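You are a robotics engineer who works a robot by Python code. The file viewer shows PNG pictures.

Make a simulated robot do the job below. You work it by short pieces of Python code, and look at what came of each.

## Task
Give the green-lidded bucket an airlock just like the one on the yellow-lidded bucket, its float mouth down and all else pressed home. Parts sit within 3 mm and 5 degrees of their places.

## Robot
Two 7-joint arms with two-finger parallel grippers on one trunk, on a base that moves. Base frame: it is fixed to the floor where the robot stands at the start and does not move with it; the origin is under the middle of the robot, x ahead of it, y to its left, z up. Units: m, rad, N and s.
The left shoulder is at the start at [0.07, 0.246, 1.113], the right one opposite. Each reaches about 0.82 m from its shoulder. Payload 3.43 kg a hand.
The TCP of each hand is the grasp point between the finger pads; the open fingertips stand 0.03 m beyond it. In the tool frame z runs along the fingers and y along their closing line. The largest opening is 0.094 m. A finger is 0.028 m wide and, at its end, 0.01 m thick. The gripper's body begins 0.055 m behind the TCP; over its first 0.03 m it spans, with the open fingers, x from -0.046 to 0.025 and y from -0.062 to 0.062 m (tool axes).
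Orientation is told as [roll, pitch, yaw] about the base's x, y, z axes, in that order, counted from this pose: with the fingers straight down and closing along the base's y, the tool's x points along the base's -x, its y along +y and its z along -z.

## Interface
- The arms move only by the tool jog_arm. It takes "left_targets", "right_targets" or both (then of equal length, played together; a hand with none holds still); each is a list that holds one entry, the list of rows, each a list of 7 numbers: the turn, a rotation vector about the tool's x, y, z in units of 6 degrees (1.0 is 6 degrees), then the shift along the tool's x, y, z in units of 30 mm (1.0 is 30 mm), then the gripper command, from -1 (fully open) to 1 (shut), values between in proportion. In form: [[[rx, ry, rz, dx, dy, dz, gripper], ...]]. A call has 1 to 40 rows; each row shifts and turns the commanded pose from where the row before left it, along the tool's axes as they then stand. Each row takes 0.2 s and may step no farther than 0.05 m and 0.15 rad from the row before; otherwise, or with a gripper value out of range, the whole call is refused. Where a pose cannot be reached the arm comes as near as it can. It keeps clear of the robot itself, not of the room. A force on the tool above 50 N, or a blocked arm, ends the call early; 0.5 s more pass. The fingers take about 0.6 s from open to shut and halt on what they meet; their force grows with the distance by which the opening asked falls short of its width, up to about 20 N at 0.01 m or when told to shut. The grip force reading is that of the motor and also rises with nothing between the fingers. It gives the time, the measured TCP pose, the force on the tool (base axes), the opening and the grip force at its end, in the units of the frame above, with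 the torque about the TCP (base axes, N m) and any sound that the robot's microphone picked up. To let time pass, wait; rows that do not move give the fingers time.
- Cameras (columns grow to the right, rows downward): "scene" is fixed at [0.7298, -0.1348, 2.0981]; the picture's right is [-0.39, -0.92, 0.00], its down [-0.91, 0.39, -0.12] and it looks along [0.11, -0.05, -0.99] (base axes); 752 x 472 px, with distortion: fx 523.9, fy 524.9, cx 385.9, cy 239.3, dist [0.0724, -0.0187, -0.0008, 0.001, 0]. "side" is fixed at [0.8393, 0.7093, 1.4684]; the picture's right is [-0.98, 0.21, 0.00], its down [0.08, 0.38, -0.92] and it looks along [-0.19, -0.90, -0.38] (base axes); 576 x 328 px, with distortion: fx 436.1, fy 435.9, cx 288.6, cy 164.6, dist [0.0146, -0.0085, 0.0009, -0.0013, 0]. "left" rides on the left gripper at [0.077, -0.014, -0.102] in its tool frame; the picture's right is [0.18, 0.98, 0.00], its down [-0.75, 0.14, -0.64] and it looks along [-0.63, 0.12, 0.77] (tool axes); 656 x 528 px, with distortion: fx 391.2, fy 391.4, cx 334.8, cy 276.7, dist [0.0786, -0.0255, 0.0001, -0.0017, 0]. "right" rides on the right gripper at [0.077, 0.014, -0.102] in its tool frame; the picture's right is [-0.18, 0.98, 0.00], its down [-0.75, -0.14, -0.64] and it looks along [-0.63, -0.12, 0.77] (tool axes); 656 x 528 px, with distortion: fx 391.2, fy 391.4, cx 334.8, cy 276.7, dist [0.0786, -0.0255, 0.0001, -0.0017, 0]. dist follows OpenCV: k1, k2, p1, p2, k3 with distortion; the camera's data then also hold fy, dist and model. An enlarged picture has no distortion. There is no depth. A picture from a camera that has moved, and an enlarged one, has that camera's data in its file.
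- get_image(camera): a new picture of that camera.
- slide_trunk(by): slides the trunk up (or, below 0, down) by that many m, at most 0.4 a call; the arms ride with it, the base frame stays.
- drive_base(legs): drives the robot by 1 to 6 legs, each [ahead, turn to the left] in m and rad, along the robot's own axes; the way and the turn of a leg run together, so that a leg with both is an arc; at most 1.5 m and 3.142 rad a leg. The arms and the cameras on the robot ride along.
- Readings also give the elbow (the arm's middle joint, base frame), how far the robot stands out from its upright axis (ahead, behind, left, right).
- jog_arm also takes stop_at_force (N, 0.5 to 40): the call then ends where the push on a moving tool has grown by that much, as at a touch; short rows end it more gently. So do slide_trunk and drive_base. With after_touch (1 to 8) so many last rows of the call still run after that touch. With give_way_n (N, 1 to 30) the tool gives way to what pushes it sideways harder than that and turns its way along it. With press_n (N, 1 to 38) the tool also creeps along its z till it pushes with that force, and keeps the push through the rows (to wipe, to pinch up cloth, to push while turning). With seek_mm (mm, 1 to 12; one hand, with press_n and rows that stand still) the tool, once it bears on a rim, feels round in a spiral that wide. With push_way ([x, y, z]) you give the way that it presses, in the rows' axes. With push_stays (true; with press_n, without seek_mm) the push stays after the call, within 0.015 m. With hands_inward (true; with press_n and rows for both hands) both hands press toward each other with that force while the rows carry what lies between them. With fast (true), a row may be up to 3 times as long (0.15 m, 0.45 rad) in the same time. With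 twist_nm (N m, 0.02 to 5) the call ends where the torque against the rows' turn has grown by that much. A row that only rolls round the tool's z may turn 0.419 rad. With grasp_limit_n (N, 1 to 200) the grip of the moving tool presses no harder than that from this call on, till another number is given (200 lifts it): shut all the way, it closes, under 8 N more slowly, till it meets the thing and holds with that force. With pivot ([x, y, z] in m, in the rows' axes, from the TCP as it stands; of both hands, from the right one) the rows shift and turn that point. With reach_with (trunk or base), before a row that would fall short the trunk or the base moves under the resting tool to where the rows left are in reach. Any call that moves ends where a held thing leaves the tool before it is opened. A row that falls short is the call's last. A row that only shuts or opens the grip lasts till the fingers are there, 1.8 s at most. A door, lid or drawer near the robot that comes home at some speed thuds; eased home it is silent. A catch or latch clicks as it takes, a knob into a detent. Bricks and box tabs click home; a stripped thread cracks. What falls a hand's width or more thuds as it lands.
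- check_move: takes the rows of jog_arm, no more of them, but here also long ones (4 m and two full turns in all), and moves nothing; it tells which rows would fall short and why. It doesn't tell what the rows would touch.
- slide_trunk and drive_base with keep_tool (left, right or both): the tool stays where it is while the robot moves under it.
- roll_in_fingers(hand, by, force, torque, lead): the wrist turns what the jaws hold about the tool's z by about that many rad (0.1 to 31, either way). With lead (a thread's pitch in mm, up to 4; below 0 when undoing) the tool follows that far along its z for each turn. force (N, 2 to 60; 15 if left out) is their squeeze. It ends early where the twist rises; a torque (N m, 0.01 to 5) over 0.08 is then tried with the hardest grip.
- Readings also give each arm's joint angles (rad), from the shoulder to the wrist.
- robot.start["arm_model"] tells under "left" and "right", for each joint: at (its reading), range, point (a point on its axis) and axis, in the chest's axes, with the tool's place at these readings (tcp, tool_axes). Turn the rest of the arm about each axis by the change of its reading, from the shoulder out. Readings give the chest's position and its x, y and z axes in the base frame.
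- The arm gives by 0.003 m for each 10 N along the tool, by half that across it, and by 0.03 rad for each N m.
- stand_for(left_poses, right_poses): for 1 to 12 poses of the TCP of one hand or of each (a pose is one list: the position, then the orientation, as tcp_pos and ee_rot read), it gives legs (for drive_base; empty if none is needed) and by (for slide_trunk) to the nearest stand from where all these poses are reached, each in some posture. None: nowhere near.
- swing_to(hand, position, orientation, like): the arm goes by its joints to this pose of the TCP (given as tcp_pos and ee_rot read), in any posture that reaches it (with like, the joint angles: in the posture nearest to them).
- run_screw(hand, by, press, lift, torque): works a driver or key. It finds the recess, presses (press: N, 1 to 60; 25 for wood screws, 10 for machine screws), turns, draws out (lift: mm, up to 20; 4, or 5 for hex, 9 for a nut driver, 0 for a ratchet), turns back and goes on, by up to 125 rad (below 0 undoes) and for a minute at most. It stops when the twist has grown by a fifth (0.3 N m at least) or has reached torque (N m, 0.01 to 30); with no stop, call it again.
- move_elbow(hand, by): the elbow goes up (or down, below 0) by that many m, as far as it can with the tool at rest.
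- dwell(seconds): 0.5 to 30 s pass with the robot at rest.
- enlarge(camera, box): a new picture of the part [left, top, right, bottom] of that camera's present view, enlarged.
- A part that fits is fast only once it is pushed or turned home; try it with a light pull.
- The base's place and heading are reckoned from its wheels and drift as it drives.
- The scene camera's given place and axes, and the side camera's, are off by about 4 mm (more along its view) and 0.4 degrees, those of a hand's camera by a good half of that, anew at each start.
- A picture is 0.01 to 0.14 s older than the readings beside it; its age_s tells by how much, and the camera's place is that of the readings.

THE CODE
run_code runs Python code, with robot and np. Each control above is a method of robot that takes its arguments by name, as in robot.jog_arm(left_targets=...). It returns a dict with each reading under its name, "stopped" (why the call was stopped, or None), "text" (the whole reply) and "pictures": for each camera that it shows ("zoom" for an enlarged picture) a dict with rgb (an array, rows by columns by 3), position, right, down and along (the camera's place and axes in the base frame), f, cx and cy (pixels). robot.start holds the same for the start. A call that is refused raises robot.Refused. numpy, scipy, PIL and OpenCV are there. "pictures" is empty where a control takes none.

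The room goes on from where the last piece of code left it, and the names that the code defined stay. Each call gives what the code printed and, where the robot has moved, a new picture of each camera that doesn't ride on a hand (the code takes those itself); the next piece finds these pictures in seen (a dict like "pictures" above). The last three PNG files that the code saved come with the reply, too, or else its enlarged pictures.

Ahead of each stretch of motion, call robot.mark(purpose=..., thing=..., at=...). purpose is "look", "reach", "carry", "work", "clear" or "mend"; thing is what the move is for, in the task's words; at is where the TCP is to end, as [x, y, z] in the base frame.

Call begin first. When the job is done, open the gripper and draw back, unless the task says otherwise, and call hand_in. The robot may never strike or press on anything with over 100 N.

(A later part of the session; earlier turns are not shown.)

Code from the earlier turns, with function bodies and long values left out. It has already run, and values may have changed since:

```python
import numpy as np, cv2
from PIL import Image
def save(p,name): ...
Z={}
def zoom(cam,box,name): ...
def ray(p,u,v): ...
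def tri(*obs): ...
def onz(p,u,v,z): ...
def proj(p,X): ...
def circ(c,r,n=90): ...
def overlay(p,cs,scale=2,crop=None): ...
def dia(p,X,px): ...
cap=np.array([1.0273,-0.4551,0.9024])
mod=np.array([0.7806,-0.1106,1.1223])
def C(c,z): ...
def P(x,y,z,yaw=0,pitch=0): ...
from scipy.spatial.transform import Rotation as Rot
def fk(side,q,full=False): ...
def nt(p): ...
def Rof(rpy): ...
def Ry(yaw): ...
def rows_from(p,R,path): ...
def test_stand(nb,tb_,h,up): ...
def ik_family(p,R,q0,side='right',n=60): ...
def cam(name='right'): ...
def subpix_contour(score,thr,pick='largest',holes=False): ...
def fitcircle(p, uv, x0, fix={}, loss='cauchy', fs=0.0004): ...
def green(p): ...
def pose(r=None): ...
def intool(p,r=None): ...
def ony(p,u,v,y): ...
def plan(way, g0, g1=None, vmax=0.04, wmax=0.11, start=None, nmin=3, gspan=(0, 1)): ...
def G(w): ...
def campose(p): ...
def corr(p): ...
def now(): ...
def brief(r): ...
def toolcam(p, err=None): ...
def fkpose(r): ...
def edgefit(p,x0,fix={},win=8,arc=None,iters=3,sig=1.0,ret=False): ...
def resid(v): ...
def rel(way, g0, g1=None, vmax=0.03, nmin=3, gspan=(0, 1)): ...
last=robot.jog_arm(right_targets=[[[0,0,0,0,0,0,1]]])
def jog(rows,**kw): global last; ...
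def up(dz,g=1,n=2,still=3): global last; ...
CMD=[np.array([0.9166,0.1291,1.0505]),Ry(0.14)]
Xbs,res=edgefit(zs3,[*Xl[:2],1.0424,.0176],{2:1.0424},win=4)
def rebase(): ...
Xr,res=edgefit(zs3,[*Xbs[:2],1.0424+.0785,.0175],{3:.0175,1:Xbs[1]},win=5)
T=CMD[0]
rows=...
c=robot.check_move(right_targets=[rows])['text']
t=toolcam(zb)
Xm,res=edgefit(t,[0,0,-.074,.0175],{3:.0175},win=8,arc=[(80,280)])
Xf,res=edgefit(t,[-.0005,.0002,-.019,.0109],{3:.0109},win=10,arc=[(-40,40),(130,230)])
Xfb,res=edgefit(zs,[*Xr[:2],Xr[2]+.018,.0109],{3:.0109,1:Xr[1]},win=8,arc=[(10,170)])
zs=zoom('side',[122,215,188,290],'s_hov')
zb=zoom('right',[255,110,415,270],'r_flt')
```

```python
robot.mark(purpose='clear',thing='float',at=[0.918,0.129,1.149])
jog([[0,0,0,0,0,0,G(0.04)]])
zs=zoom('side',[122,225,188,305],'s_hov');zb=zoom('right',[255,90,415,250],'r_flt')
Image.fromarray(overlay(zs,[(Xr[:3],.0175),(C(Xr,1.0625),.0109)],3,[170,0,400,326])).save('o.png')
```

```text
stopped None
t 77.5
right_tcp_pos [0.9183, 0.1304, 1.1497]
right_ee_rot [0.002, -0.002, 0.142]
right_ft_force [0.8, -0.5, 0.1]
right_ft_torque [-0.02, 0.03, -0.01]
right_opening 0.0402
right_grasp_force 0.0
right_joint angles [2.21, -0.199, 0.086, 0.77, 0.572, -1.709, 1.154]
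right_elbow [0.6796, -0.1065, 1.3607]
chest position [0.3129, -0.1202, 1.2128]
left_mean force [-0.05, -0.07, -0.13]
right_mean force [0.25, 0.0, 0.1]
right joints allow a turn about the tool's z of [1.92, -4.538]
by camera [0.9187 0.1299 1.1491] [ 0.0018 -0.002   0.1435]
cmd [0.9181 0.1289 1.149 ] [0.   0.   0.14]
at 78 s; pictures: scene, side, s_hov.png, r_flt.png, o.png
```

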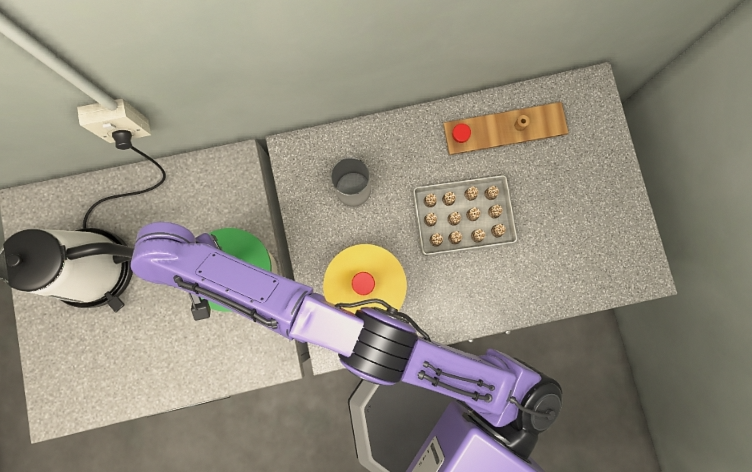

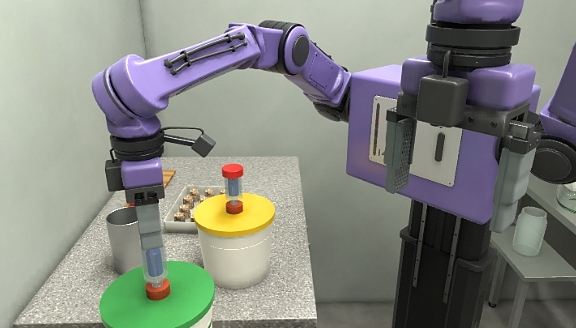

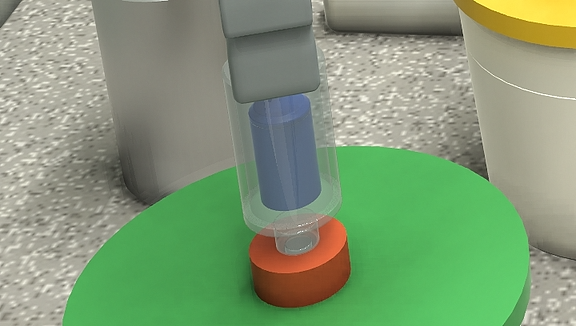

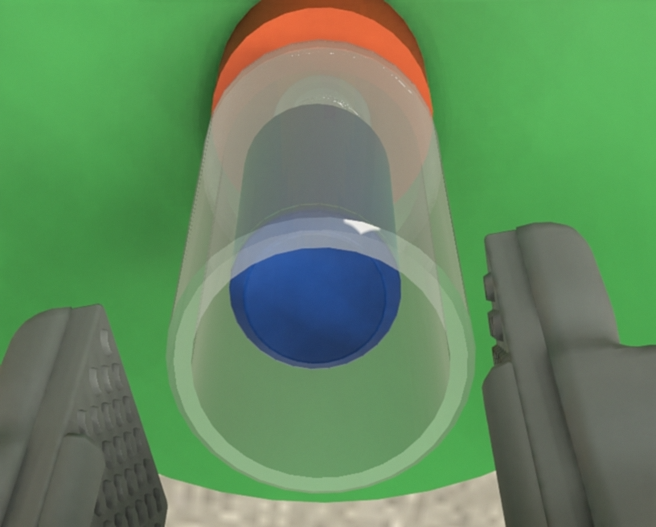

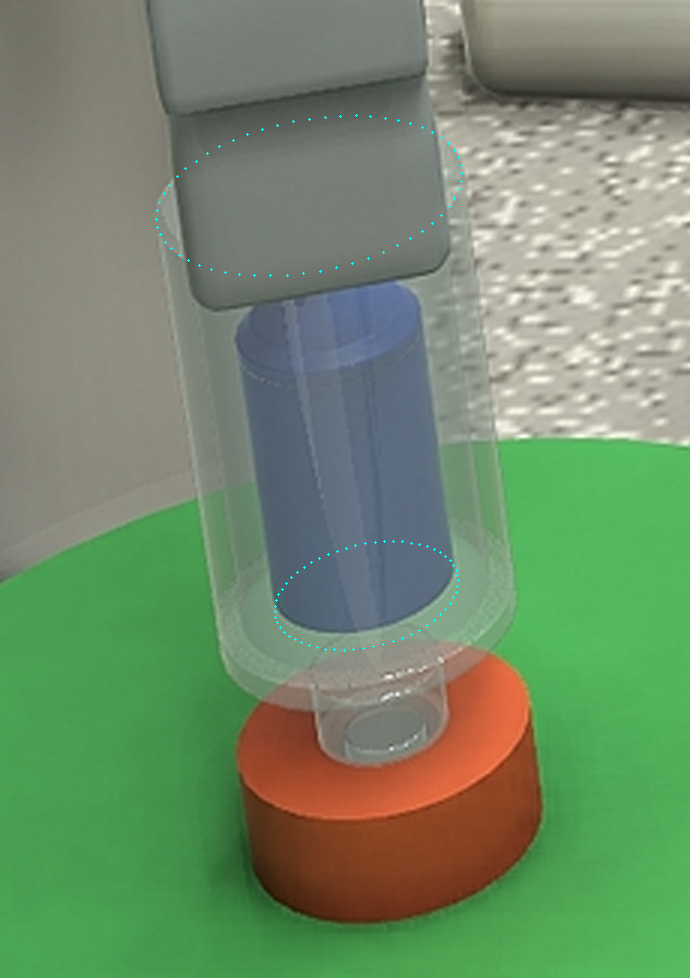

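```python
T=CMD[0];capR=np.array([1.034,-0.4665,0.8947])
rows,Q=plan([(T[0]+.001,T[1]-.004,1.168,0.135),(0.94,0.06,1.178,0.04),(0.99,-0.14,1.135,-0.29),(1.02,-0.36,1.04,-0.62),(capR[0],capR[1],0.975,-0.8)],G(0.04),G(0.068),start=tuple(CMD),gspan=(0.15,0.7))
print(len(rows));print(Q);c=robot.check_move(right_targets=[rows])['text'];print(c)
if c.startswith('every'):
    robot.mark(purpose='reach',thing='cap',at=[1.034,-0.4665,0.914])
    jog(rows,grasp_limit_n=200)
    zb=zoom('right',[255,80,415,230],'r_cap');zs=zoom('side',[108,155,178,220],'s_hov');zs3=zoom('side',[125,222,190,302],'s_body')
```

```text
20
[[ 0.9182  0.1283  1.1555  0.1394]
 [ 0.9208  0.1194  1.171   0.1275]
 [ 0.9309  0.0888  1.1766  0.0832]
 [ 0.9425  0.0513  1.1779  0.0265]
 [ 0.9532  0.0136  1.1745 -0.034 ]
 [ 0.9634 -0.0237  1.1675 -0.0964]
 [ 0.973  -0.0606  1.1582 -0.1591]
 [ 0.9816 -0.0975  1.1476 -0.2211]
 [ 0.989  -0.1345  1.1366 -0.2813]
 [ 0.9952 -0.1715  1.1251 -0.3386]
 [ 1.0006 -0.208   1.1116 -0.393 ]
 [ 1.0055 -0.244   1.0965 -0.4457]
 [ 1.0099 -0.2795  1.0803 -0.4975]
 [ 1.0142 -0.3146  1.0631 -0.5497]
 [ 1.0186 -0.3495  1.0454 -0.6033]
 [ 1.0232 -0.3839  1.027  -0.6588]
 [ 1.0276 -0.4174  1.007  -0.715 ]
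 [ 1.0312 -0.4448  0.9895 -0.7621]
 [ 1.0333 -0.4611  0.9786 -0.7905]
 [ 1.034  -0.4665  0.975  -0.8   ]]
every row is in reach
stopped None
t 82.0
right_tcp_pos [1.0344, -0.465, 0.974]
right_ee_rot [0.004, 0.002, -0.798]
right_ft_force [-0.1, 0.3, 0.2]
right_ft_torque [-0.01, 0.0, -0.02]
right_opening 0.0676
right_grasp_force 0.1
right_joint angles [2.306, 0.731, -0.565, 1.133, 0.335, -1.124, 0.764]
right_elbow [0.7562, -0.3724, 1.3335]
chest position [0.3131, -0.1204, 1.2128]
right joints allow a turn about the tool's z of [2.443, -4.363]
by camera [ 1.0345 -0.4649  0.9747] [ 0.0051  0.0023 -0.7983]
cmd [ 1.034  -0.4665  0.975 ] [ 0.   0.  -0.8]
at 82 s; pictures: scene, side, r_cap.png, s_hov.png, s_body.png
```

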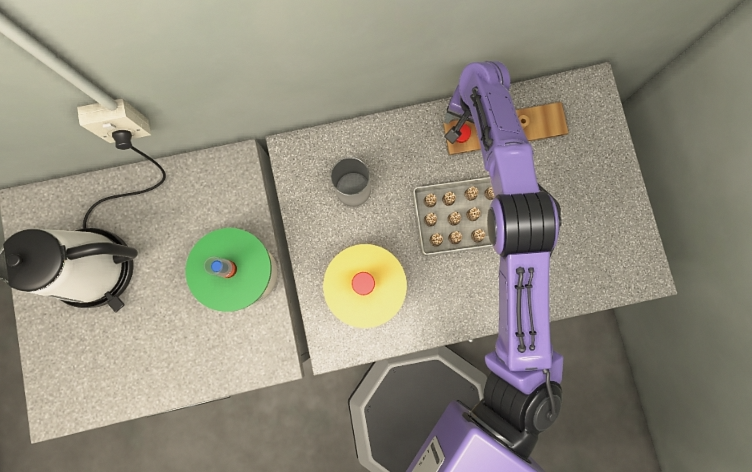

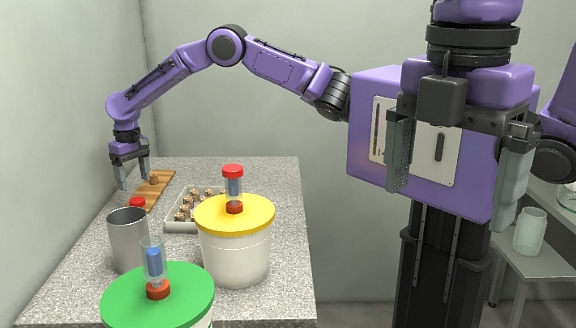

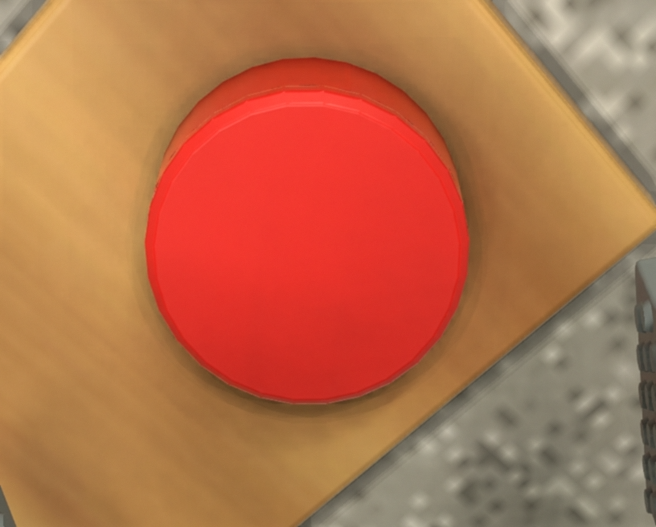

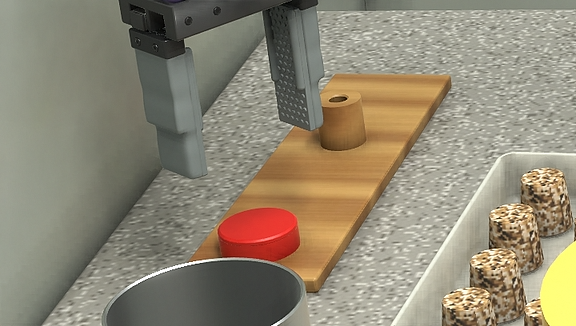

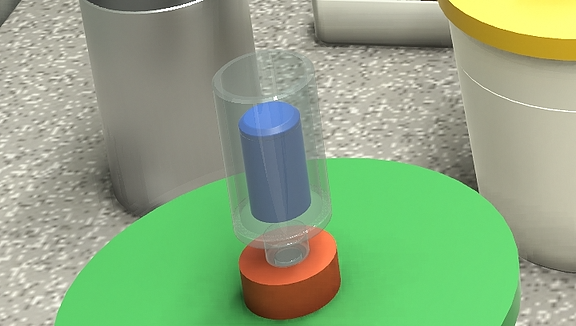

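```python
t=toolcam(zb)
for z in (-.079,-.081,-.083):
    c0=onz(t,307,246,z);print(edgefit(t,[*c0,.0217],{2:z},win=4,arc=[(-85,85)]))
Xc,_=edgefit(t,[*onz(t,307,246,-.081),.0217],{2:-.081},win=4,arc=[(-85,85)])
R=Ry(-0.798)
for dz in (0.078,0.080,0.082):
    Tc=cap-Rot.from_euler('z',-.798).apply([Xc[0],Xc[1],-dz]);print(dz,proj(zs,[Tc+R@np.array([.014,.034,.03]),Tc+R@np.array([.014,-.034,.03])]).ravel())
# model against mine, in the side view
sm=Z['s_model'];ty=Z['t_yellow']
Xmb,res=edgefit(sm,[mod[0],mod[1],1.0415,.0177],{3:.0177,1:mod[1]},win=4,arc=[(0,180)]);print('model bung top',Xmb,res)
Xmf,res=edgefit(sm,[mod[0],mod[1],1.063,.0109],{3:.0109,1:mod[1]},win=4,arc=[(20,160)]);print('model float foot',Xmf-Xmb,res)
Xof,res=edgefit(zs3,[*Xr[:2],1.0645,.0109],{3:.0109,1:Xr[1]},win=4,arc=[(20,160)]);print('my float foot',Xof-Xbs,res)
Xot,res=edgefit(zs3,[*Xr[:2],1.101,.0109],{3:.0109,1:Xr[1]},win=4,arc=[(180,360)]);print('my float top',Xot-Xbs,res)
zt=zoom('scene',[195,245,255,290],'t_mine')
Image.fromarray(np.hstack([overlay(t,[(Xc[:3],Xc[3]),(Xc[:3]-[0,0,.0125],Xc[3])],2,[120,0,500,450]),overlay(zt,[(Xr[:3],.0175),(Xot[:3],.0109),(Xbs[:3],.0177)],2,[130,0,600,450])])).save('o.png')
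```

```text
(array([ 0.0001, -0.0013, -0.079 ,  0.0213]), 3.811608179242823e-05)
(array([ 0.0009, -0.0015, -0.081 ,  0.0216]), 4.453711502753338e-05)
(array([ 0.0013, -0.0016, -0.083 ,  0.0219]), 4.518965773514516e-05)
0.078 [209.4126 178.004  310.8335 133.7154]
0.08 [208.8849 174.6525 310.3916 130.4784]
0.082 [208.3565 171.2966 309.9492 127.2374]
model bung top [ 0.781  -0.1106  1.0406  0.0177] 1.5852660788346143e-05
model float foot [-0.      0.      0.0221 -0.0068] 2.368302298485711e-05
my float foot [-0.      0.      0.0226 -0.0068] 2.3119463796033093e-05
my float top [ 0.0003  0.      0.0601 -0.0068] 0.0003316277282258487
at 82 s; pictures: t_mine.png, o.png
```

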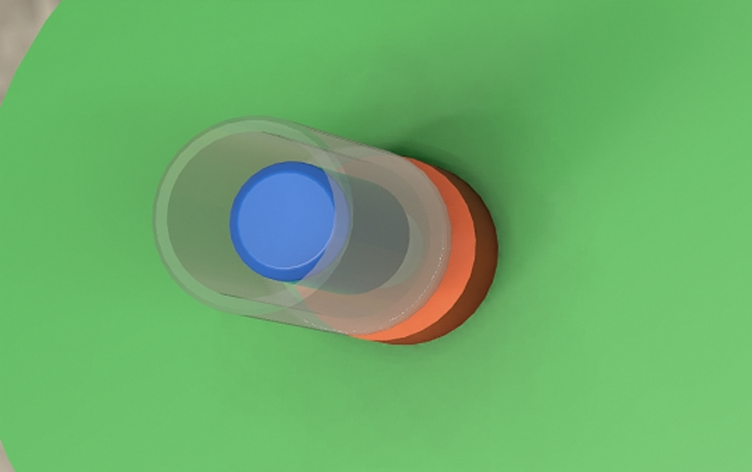

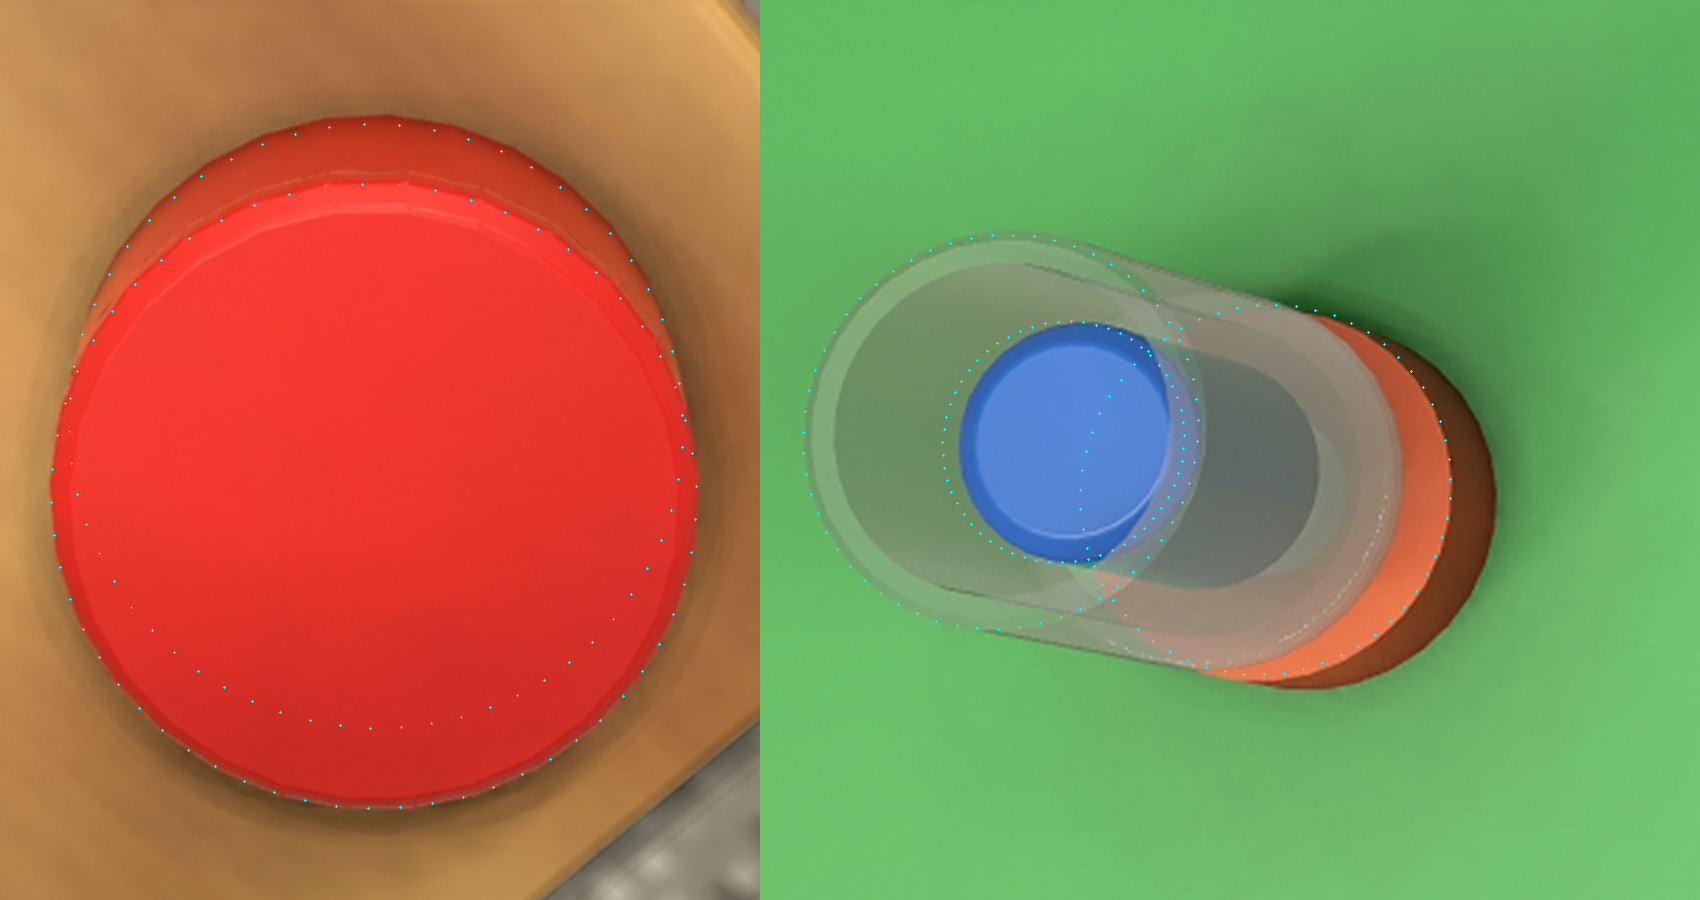

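```python
jog(rel([(0.0008,-0.0012,-0.063)],G(0.068),vmax=0.02))
zb=zoom('right',[235,120,435,310],'r_cap');t=toolcam(zb)
Xc,res=edgefit(t,[0,0,-.018,.0217],{3:.0217},win=12,arc=[(-100,100)]);print(Xc,res)
zs=zoom('side',[112,175,167,220],'s_hov')
```

```text
stopped None
t 83.6
right_tcp_pos [1.0335, -0.4652, 0.9123]
right_ee_rot [0.004, 0.001, -0.798]
right_ft_force [-0.2, -0.3, -0.4]
right_ft_torque [0.0, 0.02, 0.0]
right_opening 0.0676
right_grasp_force 0.0
right_joint angles [2.124, 0.792, -0.457, 1.072, 0.333, -1.025, 0.717]
right_elbow [0.7725, -0.3734, 1.2923]
chest position [0.3129, -0.1204, 1.2128]
right joints allow a turn about the tool's z of [2.443, -4.189]
by camera [ 1.0341 -0.4676  0.9131] [ 0.004   0.0021 -0.7966]
cmd [ 1.0337 -0.4679  0.912 ] [ 0.   0.  -0.8]
[ 0.0006  0.0007 -0.0193  0.0217] 6.098275985076673e-05
at 84 s; pictures: scene, side, r_cap.png, s_hov.png
```

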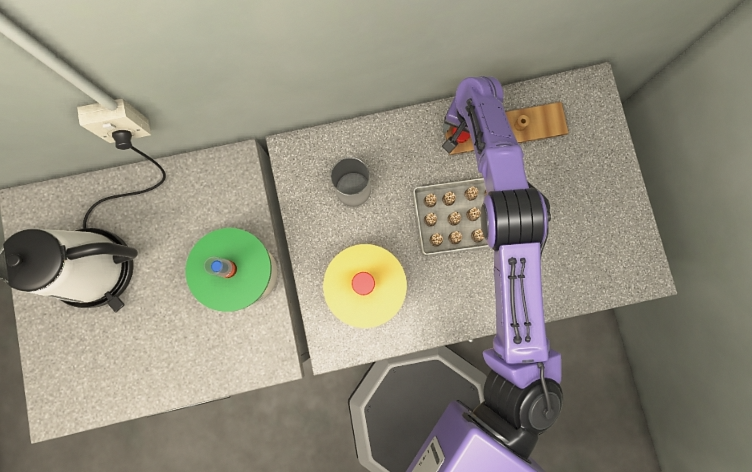

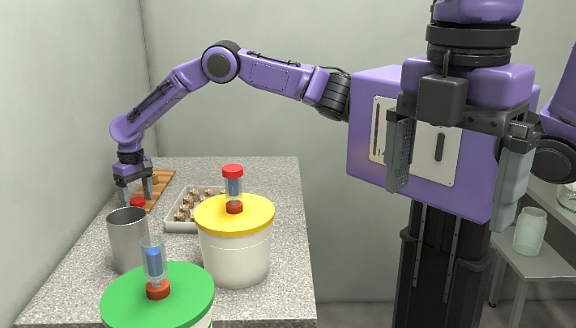

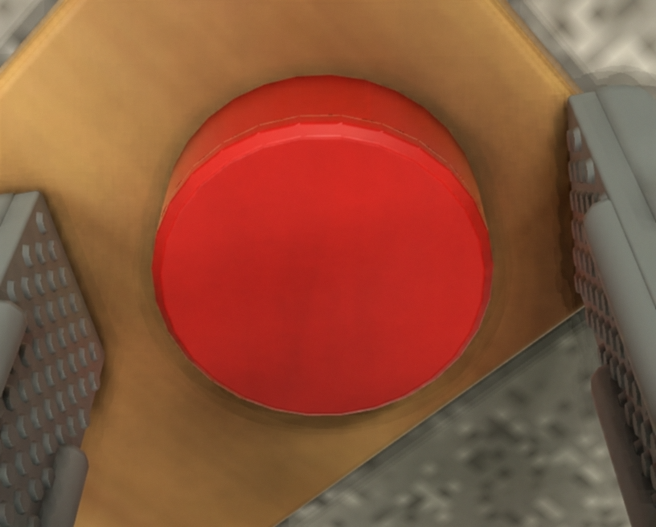

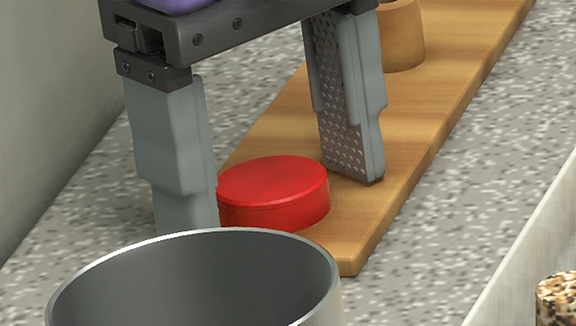

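```python
jog([[0,0,0,0,0,0,1]])
t=toolcam(zoom('right',[235,120,435,310],'r_cap'));Xc,res=edgefit(t,Xc,{3:.0217},win=8,arc=[(-50,50),(130,230)]);print(Xc,res)
if 0.039<last['right_opening']<0.046 and last['right_grasp_force']>17:
    rebase();T=CMD[0]
    rows,Q=plan([(T[0],T[1],0.94,-0.797),(T[0]-.002,T[1]+.015,0.99,-0.78),(1.02,-0.35,1.085,-0.6),(0.985,-0.14,1.16,-0.29),(0.94,0.06,1.185,0.04),(0.9178,0.1293,1.176,0.14)],1,start=tuple(CMD))
    print(len(rows));c=robot.check_move(right_targets=[rows])['text'];print(c)
    if c.startswith('every'):
        robot.mark(purpose='carry',thing='cap',at=[0.9178,0.1293,1.137])
        jog(rows)
        zb=zoom('right',[250,100,420,285],'r_cap');zs=zoom('side',[118,205,188,275],'s_hov')
```

```text
stopped None
t 84.7
right_tcp_pos [1.034, -0.4654, 0.9122]
right_ee_rot [0.004, 0.002, -0.798]
right_ft_force [0.7, -0.2, -0.5]
right_ft_torque [0.03, 0.02, 0.03]
right_opening 0.0423
right_grasp_force 20.4
right_joint angles [2.121, 0.792, -0.456, 1.066, 0.333, -1.028, 0.719]
right_elbow [0.7725, -0.3734, 1.2923]
chest position [0.313, -0.1204, 1.2128]
left_mean force [-0.09, 0.24, -0.27]
right_mean force [0.0, 0.05, 0.01]
right joints allow a turn about the tool's z of [2.443, -4.189]
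by camera [ 1.033  -0.4676  0.9111] [ 0.0054  0.0028 -0.7957]
cmd [ 1.0337 -0.4679  0.912 ] [ 0.   0.  -0.8]
[ 0.0003 -0.0002 -0.0183  0.0217] 4.871085780079609e-05
rebased [ 1.0335 -0.4665  0.9117] [ 0.0047  0.0024 -0.7969]
22
every row is in reach
stopped None
t 89.8
right_tcp_pos [0.9195, 0.1308, 1.1734]
right_ee_rot [-0.004, 0.0, 0.141]
right_ft_force [-0.2, -1.2, -1.1]
right_ft_torque [0.0, 0.03, -0.01]
right_opening 0.0423
right_grasp_force 20.4
right_joint angles [2.182, -0.199, 0.084, 0.651, 0.623, -1.84, 1.22]
right_elbow [0.6834, -0.1046, 1.3534]
chest position [0.3129, -0.1201, 1.2128]
right joints allow a turn about the tool's z of [1.745, -4.538]
by camera [0.9211 0.1316 1.1728] [-0.0022  0.0036  0.1416]
cmd [0.9178 0.1293 1.176 ] [0.   0.   0.14]
at 90 s; pictures: scene, side, r_cap.png, s_hov.png
```

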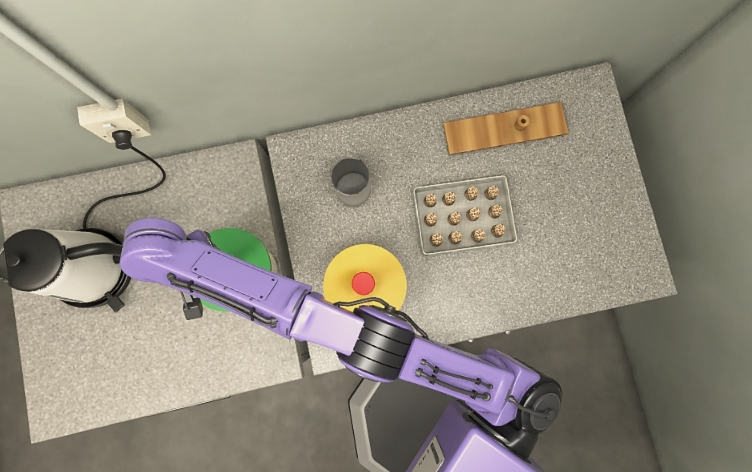

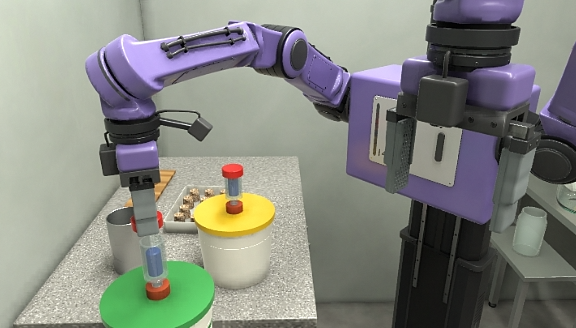

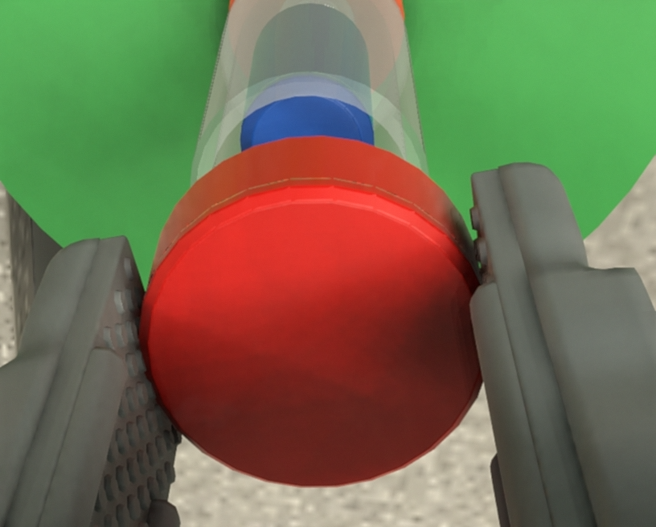

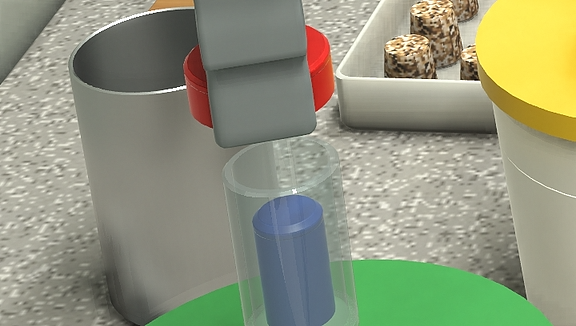

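```python
t=toolcam(zb)
Xc,res=edgefit(t,Xc,{3:.0217},win=5,arc=[(-50,50),(130,230)]);print('cap',Xc,res)
for z in (-.054,-.056):
    Xm,res=edgefit(t,[-.004,-.001,z,.0175],{3:.0175,2:z},win=12,arc=[(105,255)]);print('rim in hand',Xm,res)
Xcs,res=edgefit(zs,[Xr[0]+.004,Xr[1]+.001,Xr[2]+.023,.0217],{3:.0217,1:Xr[1]+.001},win=8,arc=[(0,40),(145,185)]);print('cap foot, side',Xcs-Xr,res)
Image.fromarray(np.hstack([overlay(zs,[(Xr[:3],.0175),(Xcs[:3],.0217),(Xcs[:3]+[0,0,.0145],.0217)],3,[150,0,380,326]),overlay(t,[(Xm[:3],Xm[3]),(Xc[:3],Xc[3]),(Xc[:3]-[0,0,.0145],Xc[3])],2,[100,10,540,499])])).save('o.png')
```

```text
cap [ 0.0003 -0.0002 -0.0186  0.0217] 4.33845966178268e-05
rim in hand [-0.0043 -0.0003 -0.054   0.0175] 6.754323697532108e-05
rim in hand [-0.0037 -0.0005 -0.056   0.0175] 3.633160768755188e-05
cap foot, side [0.0022 0.001  0.027  0.0042] 0.00020108670616150043
at 90 s; pictures: o.png
```

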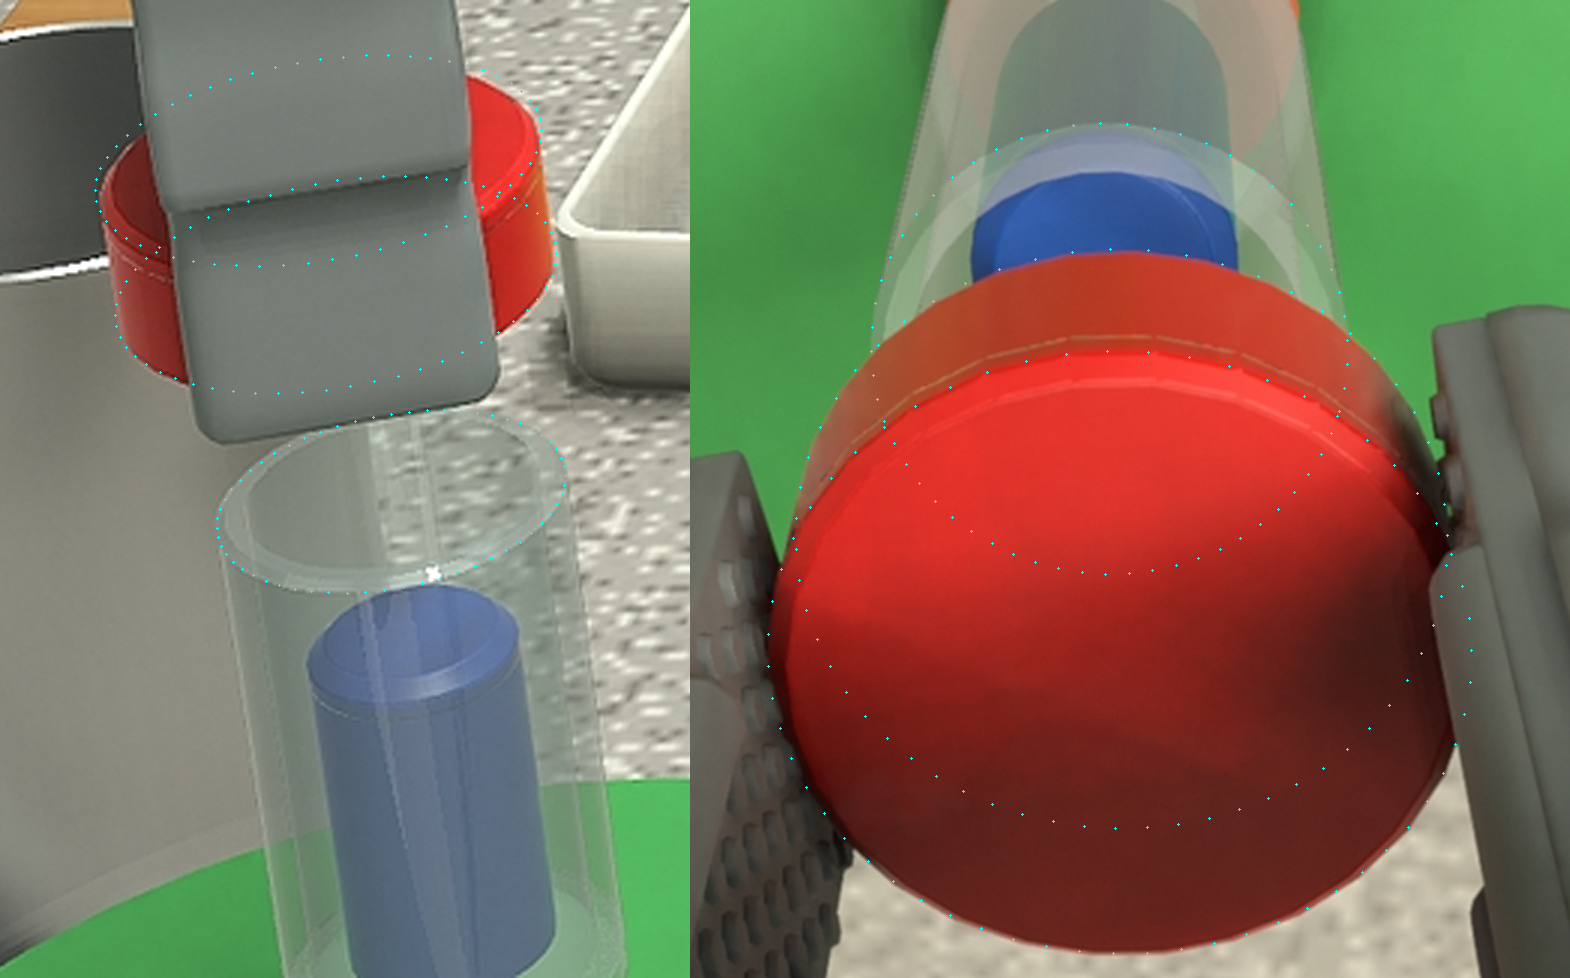

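```python
jog(rel([(-0.0025,-0.0006,-0.0225)],1,vmax=0.012))
zb=zoom('right',[250,100,420,285],'r_cap');zs=zoom('side',[122,215,184,275],'s_hov');t=toolcam(zb)
Xcs,res=edgefit(zs,[Xr[0],Xr[1],Xr[2]+.0045,.0217],{3:.0217,1:Xr[1]},win=6,arc=[(0,35),(150,185)]);print('cap foot, side',Xcs-Xr,res)
zr=-0.033-(Xcs[2]-Xr[2])
Image.fromarray(np.hstack([overlay(zs,[(Xr[:3],.0175),(Xcs[:3],.0217),(Xcs[:3]+[0,0,.0145],.0217)],3,[150,0,400,326]),overlay(t,[([Xc[0],Xc[1],zr-d],.0175) for d in (0,.015,.03,.045)]+[(Xc[:3],Xc[3])],2,[100,0,540,489])])).save('o.png')
```

```text
stopped None
t 91.0
right_tcp_pos [0.9177, 0.1286, 1.1512]
right_ee_rot [-0.004, 0.0, 0.139]
right_ft_force [0.3, -0.5, 0.7]
right_ft_torque [0.0, 0.02, 0.01]
right_opening 0.0423
right_grasp_force 20.2
right_joint angles [2.204, -0.206, 0.073, 0.75, 0.592, -1.733, 1.164]
right_elbow [0.6796, -0.1074, 1.3558]
chest position [0.3127, -0.1202, 1.2128]
right joints allow a turn about the tool's z of [1.92, -4.538]
by camera [0.9187 0.1307 1.153 ] [-0.0026  0.0006  0.1408]
cmd [0.9154 0.1284 1.1535] [0.   0.   0.14]
cap foot, side [-0.0006  0.      0.0068  0.0042] 0.00020982173121052682
at 91 s; pictures: scene, side, r_cap.png, s_hov.png, o.png
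```

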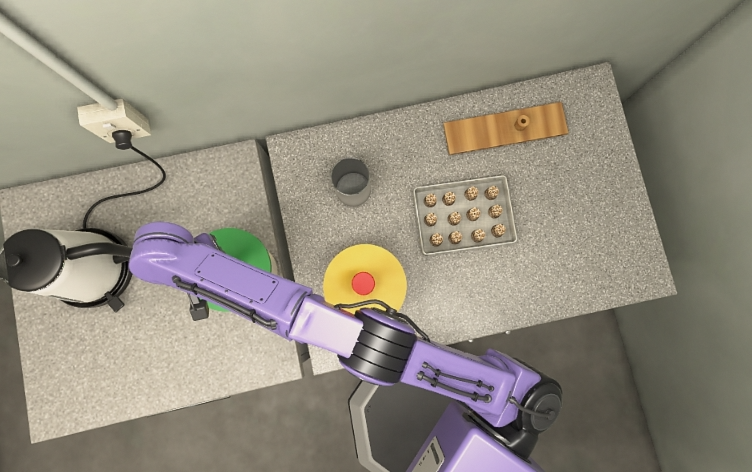

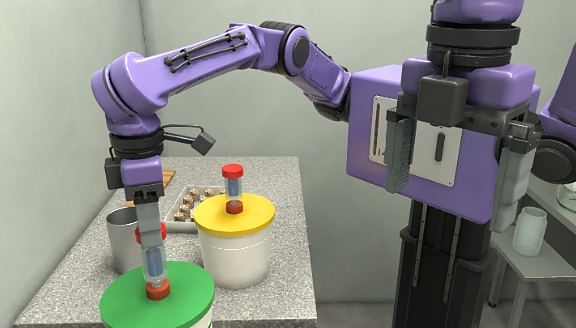

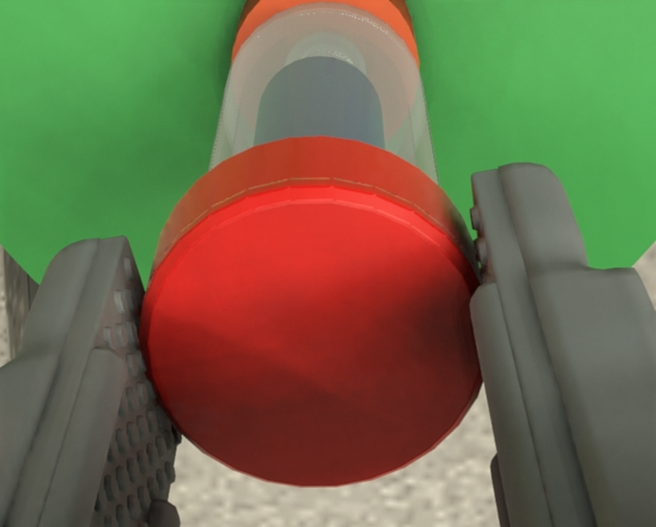

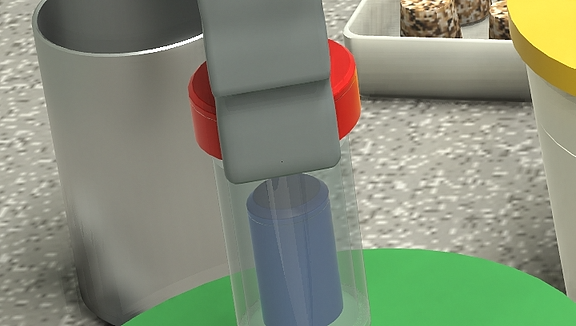

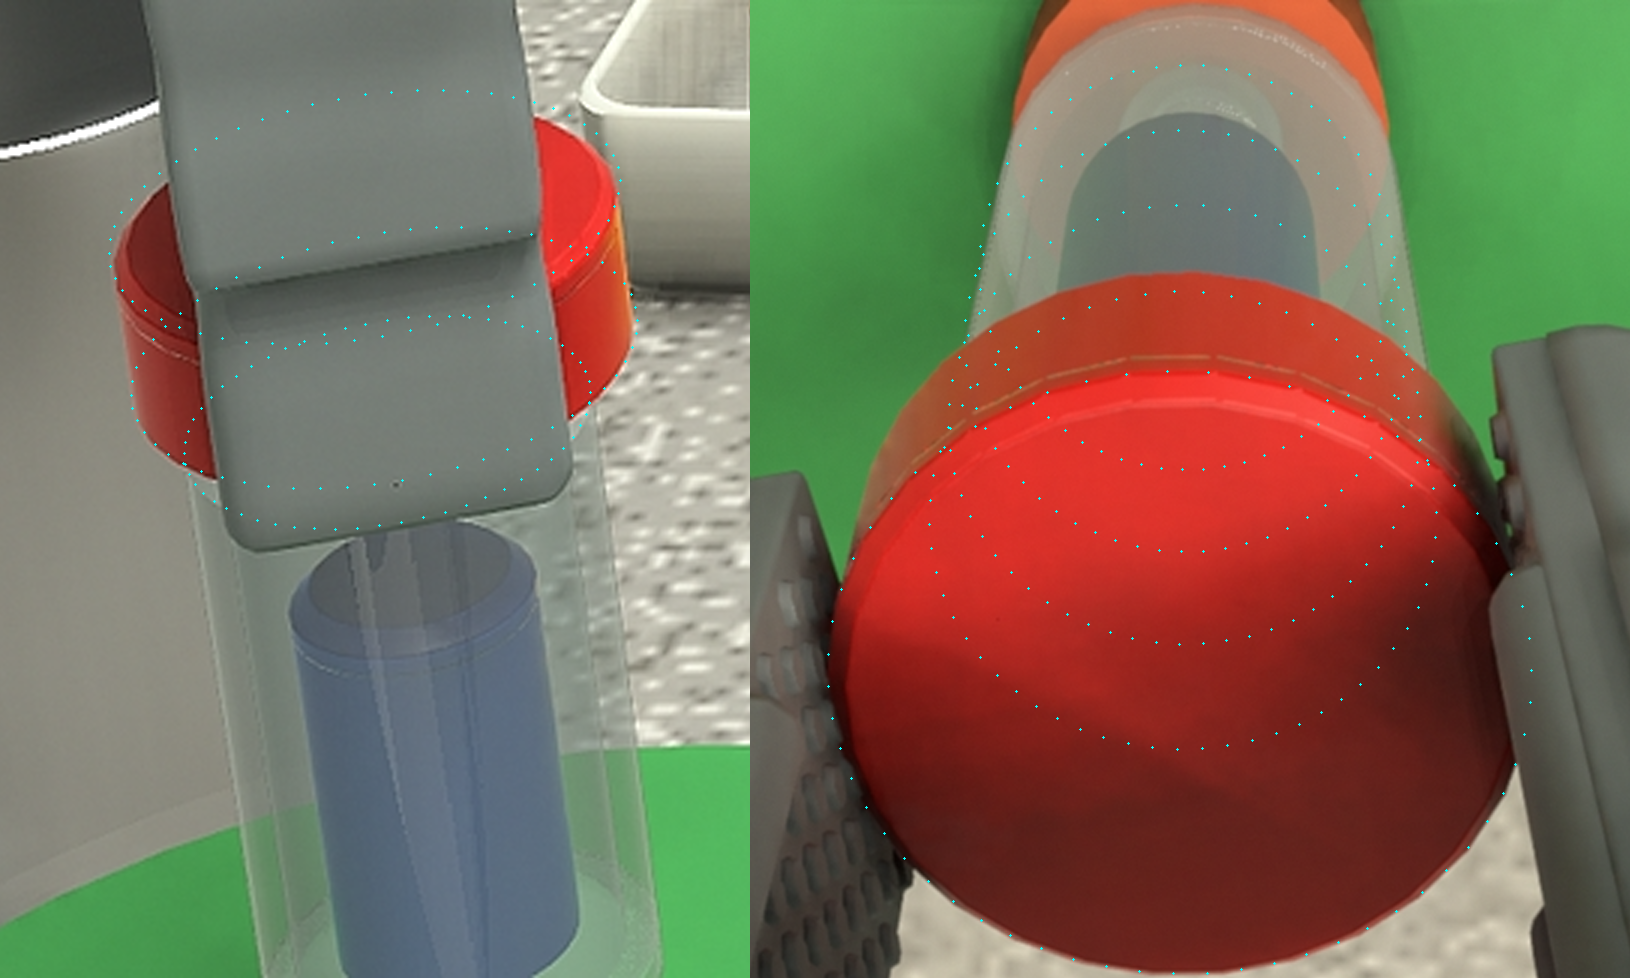

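```python
robot.mark(purpose='work',thing='cap',at=[0.918,0.130,1.136])
jog([[0,0,0,-0.0005/0.03,0.0007/0.03,0.002/0.03,1]])
jog([[0,0,0,0,0,0,1]]*12,press_n=22)
zb=zoom('right',[250,100,420,285],'r_cap');zs=zoom('side',[122,220,188,304],'s_hov');t=toolcam(zb)
Xc2,res=edgefit(t,Xc,{3:.0217},win=8,arc=[(-50,50),(130,230)]);print('cap',Xc2,res)
Xmc,res=edgefit(sm,[Xmb[0],mod[1],1.107,.0217],{3:.0217,1:mod[1]},win=5,arc=[(10,170)]);print('model cap foot',Xmc-Xmb,res)
Xcs,res=edgefit(zs,[Xr[0],Xr[1],Xbs[2]+(Xmc-Xmb)[2],.0217],{3:.0217,1:Xr[1]},win=5,arc=[(0,35),(150,185)]);print('my cap foot',Xcs-Xbs,res)
Image.fromarray(overlay(zs,[(C(Xbs,Xbs[2]+(Xmc-Xmb)[2]),.0217),(Xbs[:3],.0177)],3,[150,0,400,326])).save('o.png')
```

```text
stopped None
t 91.5
right_tcp_pos [0.917, 0.1301, 1.1488]
right_ee_rot [-0.004, 0.0, 0.139]
right_ft_force [-0.2, -0.8, -0.1]
right_ft_torque [-0.02, 0.0, -0.02]
right_opening 0.0423
right_grasp_force 20.0
right_joint angles [2.203, -0.206, 0.072, 0.754, 0.59, -1.726, 1.162]
right_elbow [0.6791, -0.1044, 1.3587]
chest position [0.3129, -0.1202, 1.2128]
right joints allow a turn about the tool's z of [1.92, -4.538]
by camera [0.9186 0.1297 1.1494] [-0.0015  0.0019  0.1405]
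cmd [0.9158 0.1291 1.1515] [0.   0.   0.14]
stopped None
t 94.0
right_tcp_pos [0.9177, 0.1321, 1.1317]
right_ee_rot [0.001, -0.012, 0.138]
right_ft_force [2.0, 0.8, 18.8]
right_ft_torque [-0.01, -0.02, -0.03]
right_opening 0.0423
right_grasp_force 19.9
right_joint angles [2.196, -0.213, 0.063, 0.799, 0.564, -1.644, 1.124]
right_elbow [0.6771, -0.1011, 1.3555]
chest position [0.31, -0.1209, 1.2129]
left_mean force [0.08, 0.07, -0.02]
right_mean force [1.71, 0.53, 13.25]
right joints allow a turn about the tool's z of [1.92, -4.538]
heard snap
by camera [0.9174 0.1293 1.1338] [ 0.0023 -0.0125  0.1393]
cmd [0.9158 0.1291 1.1515] [0.   0.   0.14]
cap [ 0.0007  0.0001 -0.0158  0.0217] 5.673109765493185e-05
model cap foot [-0.0001  0.      0.0678  0.004 ] 0.00011874388858458367
my cap foot [-0.0005  0.      0.0682  0.004 ] 0.00018946545691680972
at 94 s; pictures: scene, side, r_cap.png, s_hov.png, o.png
```

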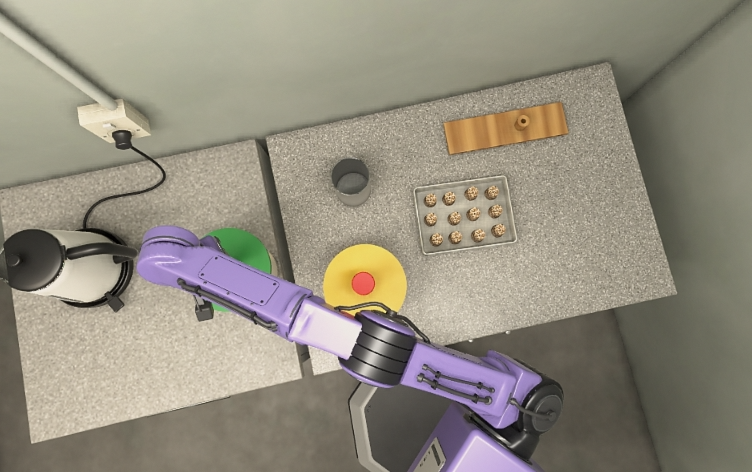

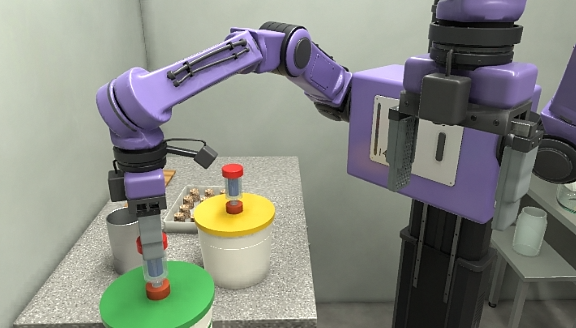

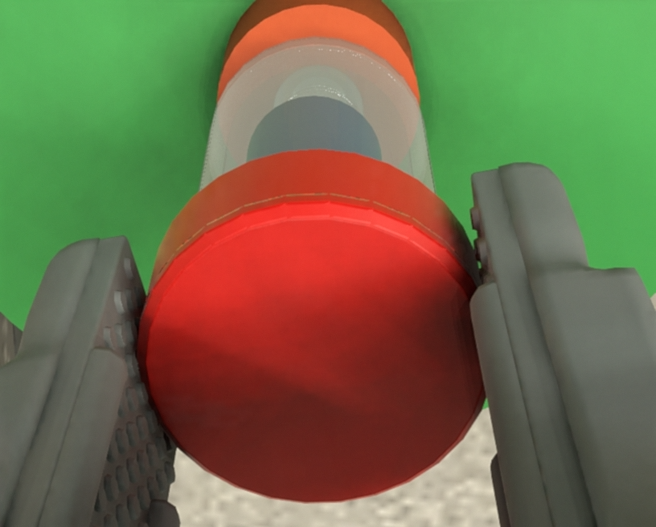

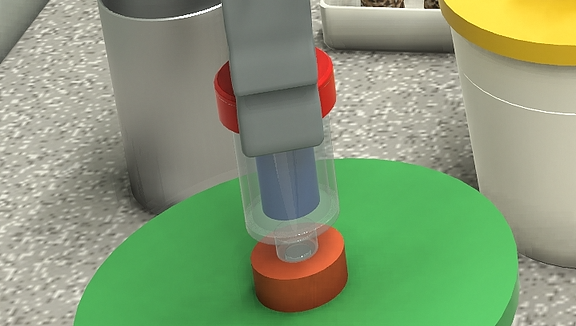

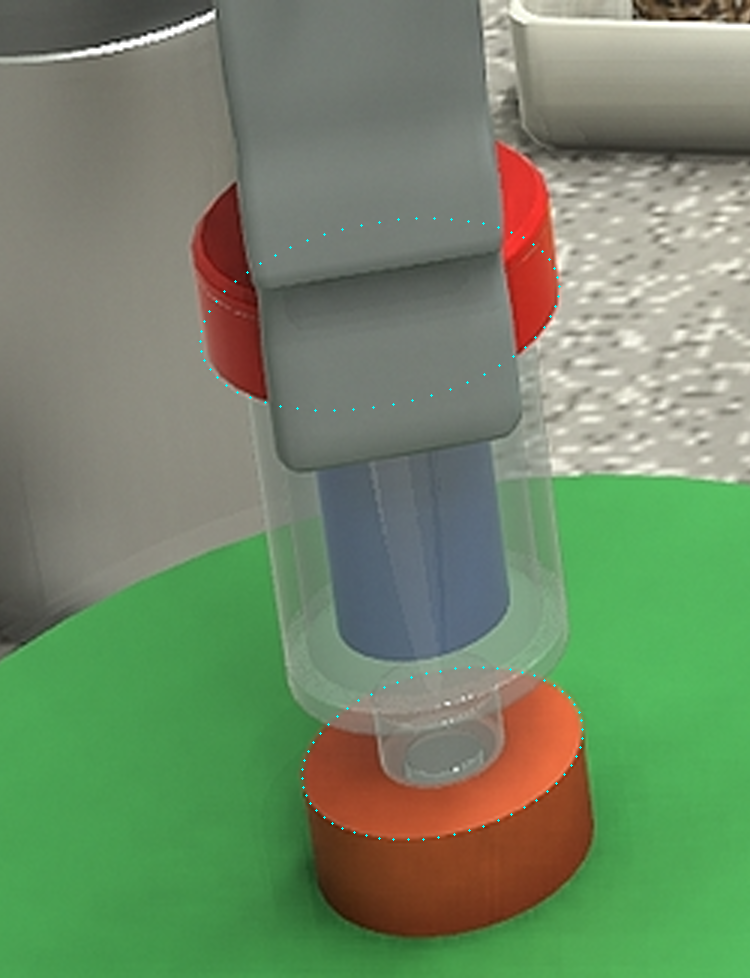

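```python
f=up(0.0108,n=3)
if f>-1.8 and not last.get('heard'): f=up((f+2.8)/1760,n=1)
brief(last)
zs=zoom('side',[122,220,188,304],'s_hov')
Image.fromarray(overlay(zs,[(C(Xbs,Xbs[2]+(Xmc-Xmb)[2]),.0217),(Xbs[:3],.0177)],3,[150,0,400,326])).save('o.png')
```

```text
up 0.0108 F [-1.67, 1.33, 0.14] [-2.3, 1.8, -1.0] [0.9173, 0.1292, 1.1334] None None
up 0.0017 F [-3.37, 0.57, -2.49] [-3.7, 0.2, -2.4] [0.9174, 0.1293, 1.1334] None None
stopped None
t 96.2
right_tcp_pos [0.9174, 0.1293, 1.1334]
right_ee_rot [-0.003, 0.001, 0.139]
right_ft_force [-3.7, 0.2, -2.4]
right_ft_torque [0.04, -0.06, -0.07]
right_opening 0.0422
right_grasp_force 19.5
right_joint angles [2.192, -0.209, 0.066, 0.787, 0.571, -1.669, 1.134]
right_elbow [0.6797, -0.1035, 1.3529]
chest position [0.3115, -0.1203, 1.2122]
left_mean force [0.18, -0.13, 0.1]
right_mean force [-3.37, 0.57, -2.49]
right joints allow a turn about the tool's z of [1.92, -4.538]
by camera [0.9185 0.1297 1.1335] [-0.0012  0.0024  0.1385]
at 96 s; pictures: scene, side, s_hov.png, o.png
```

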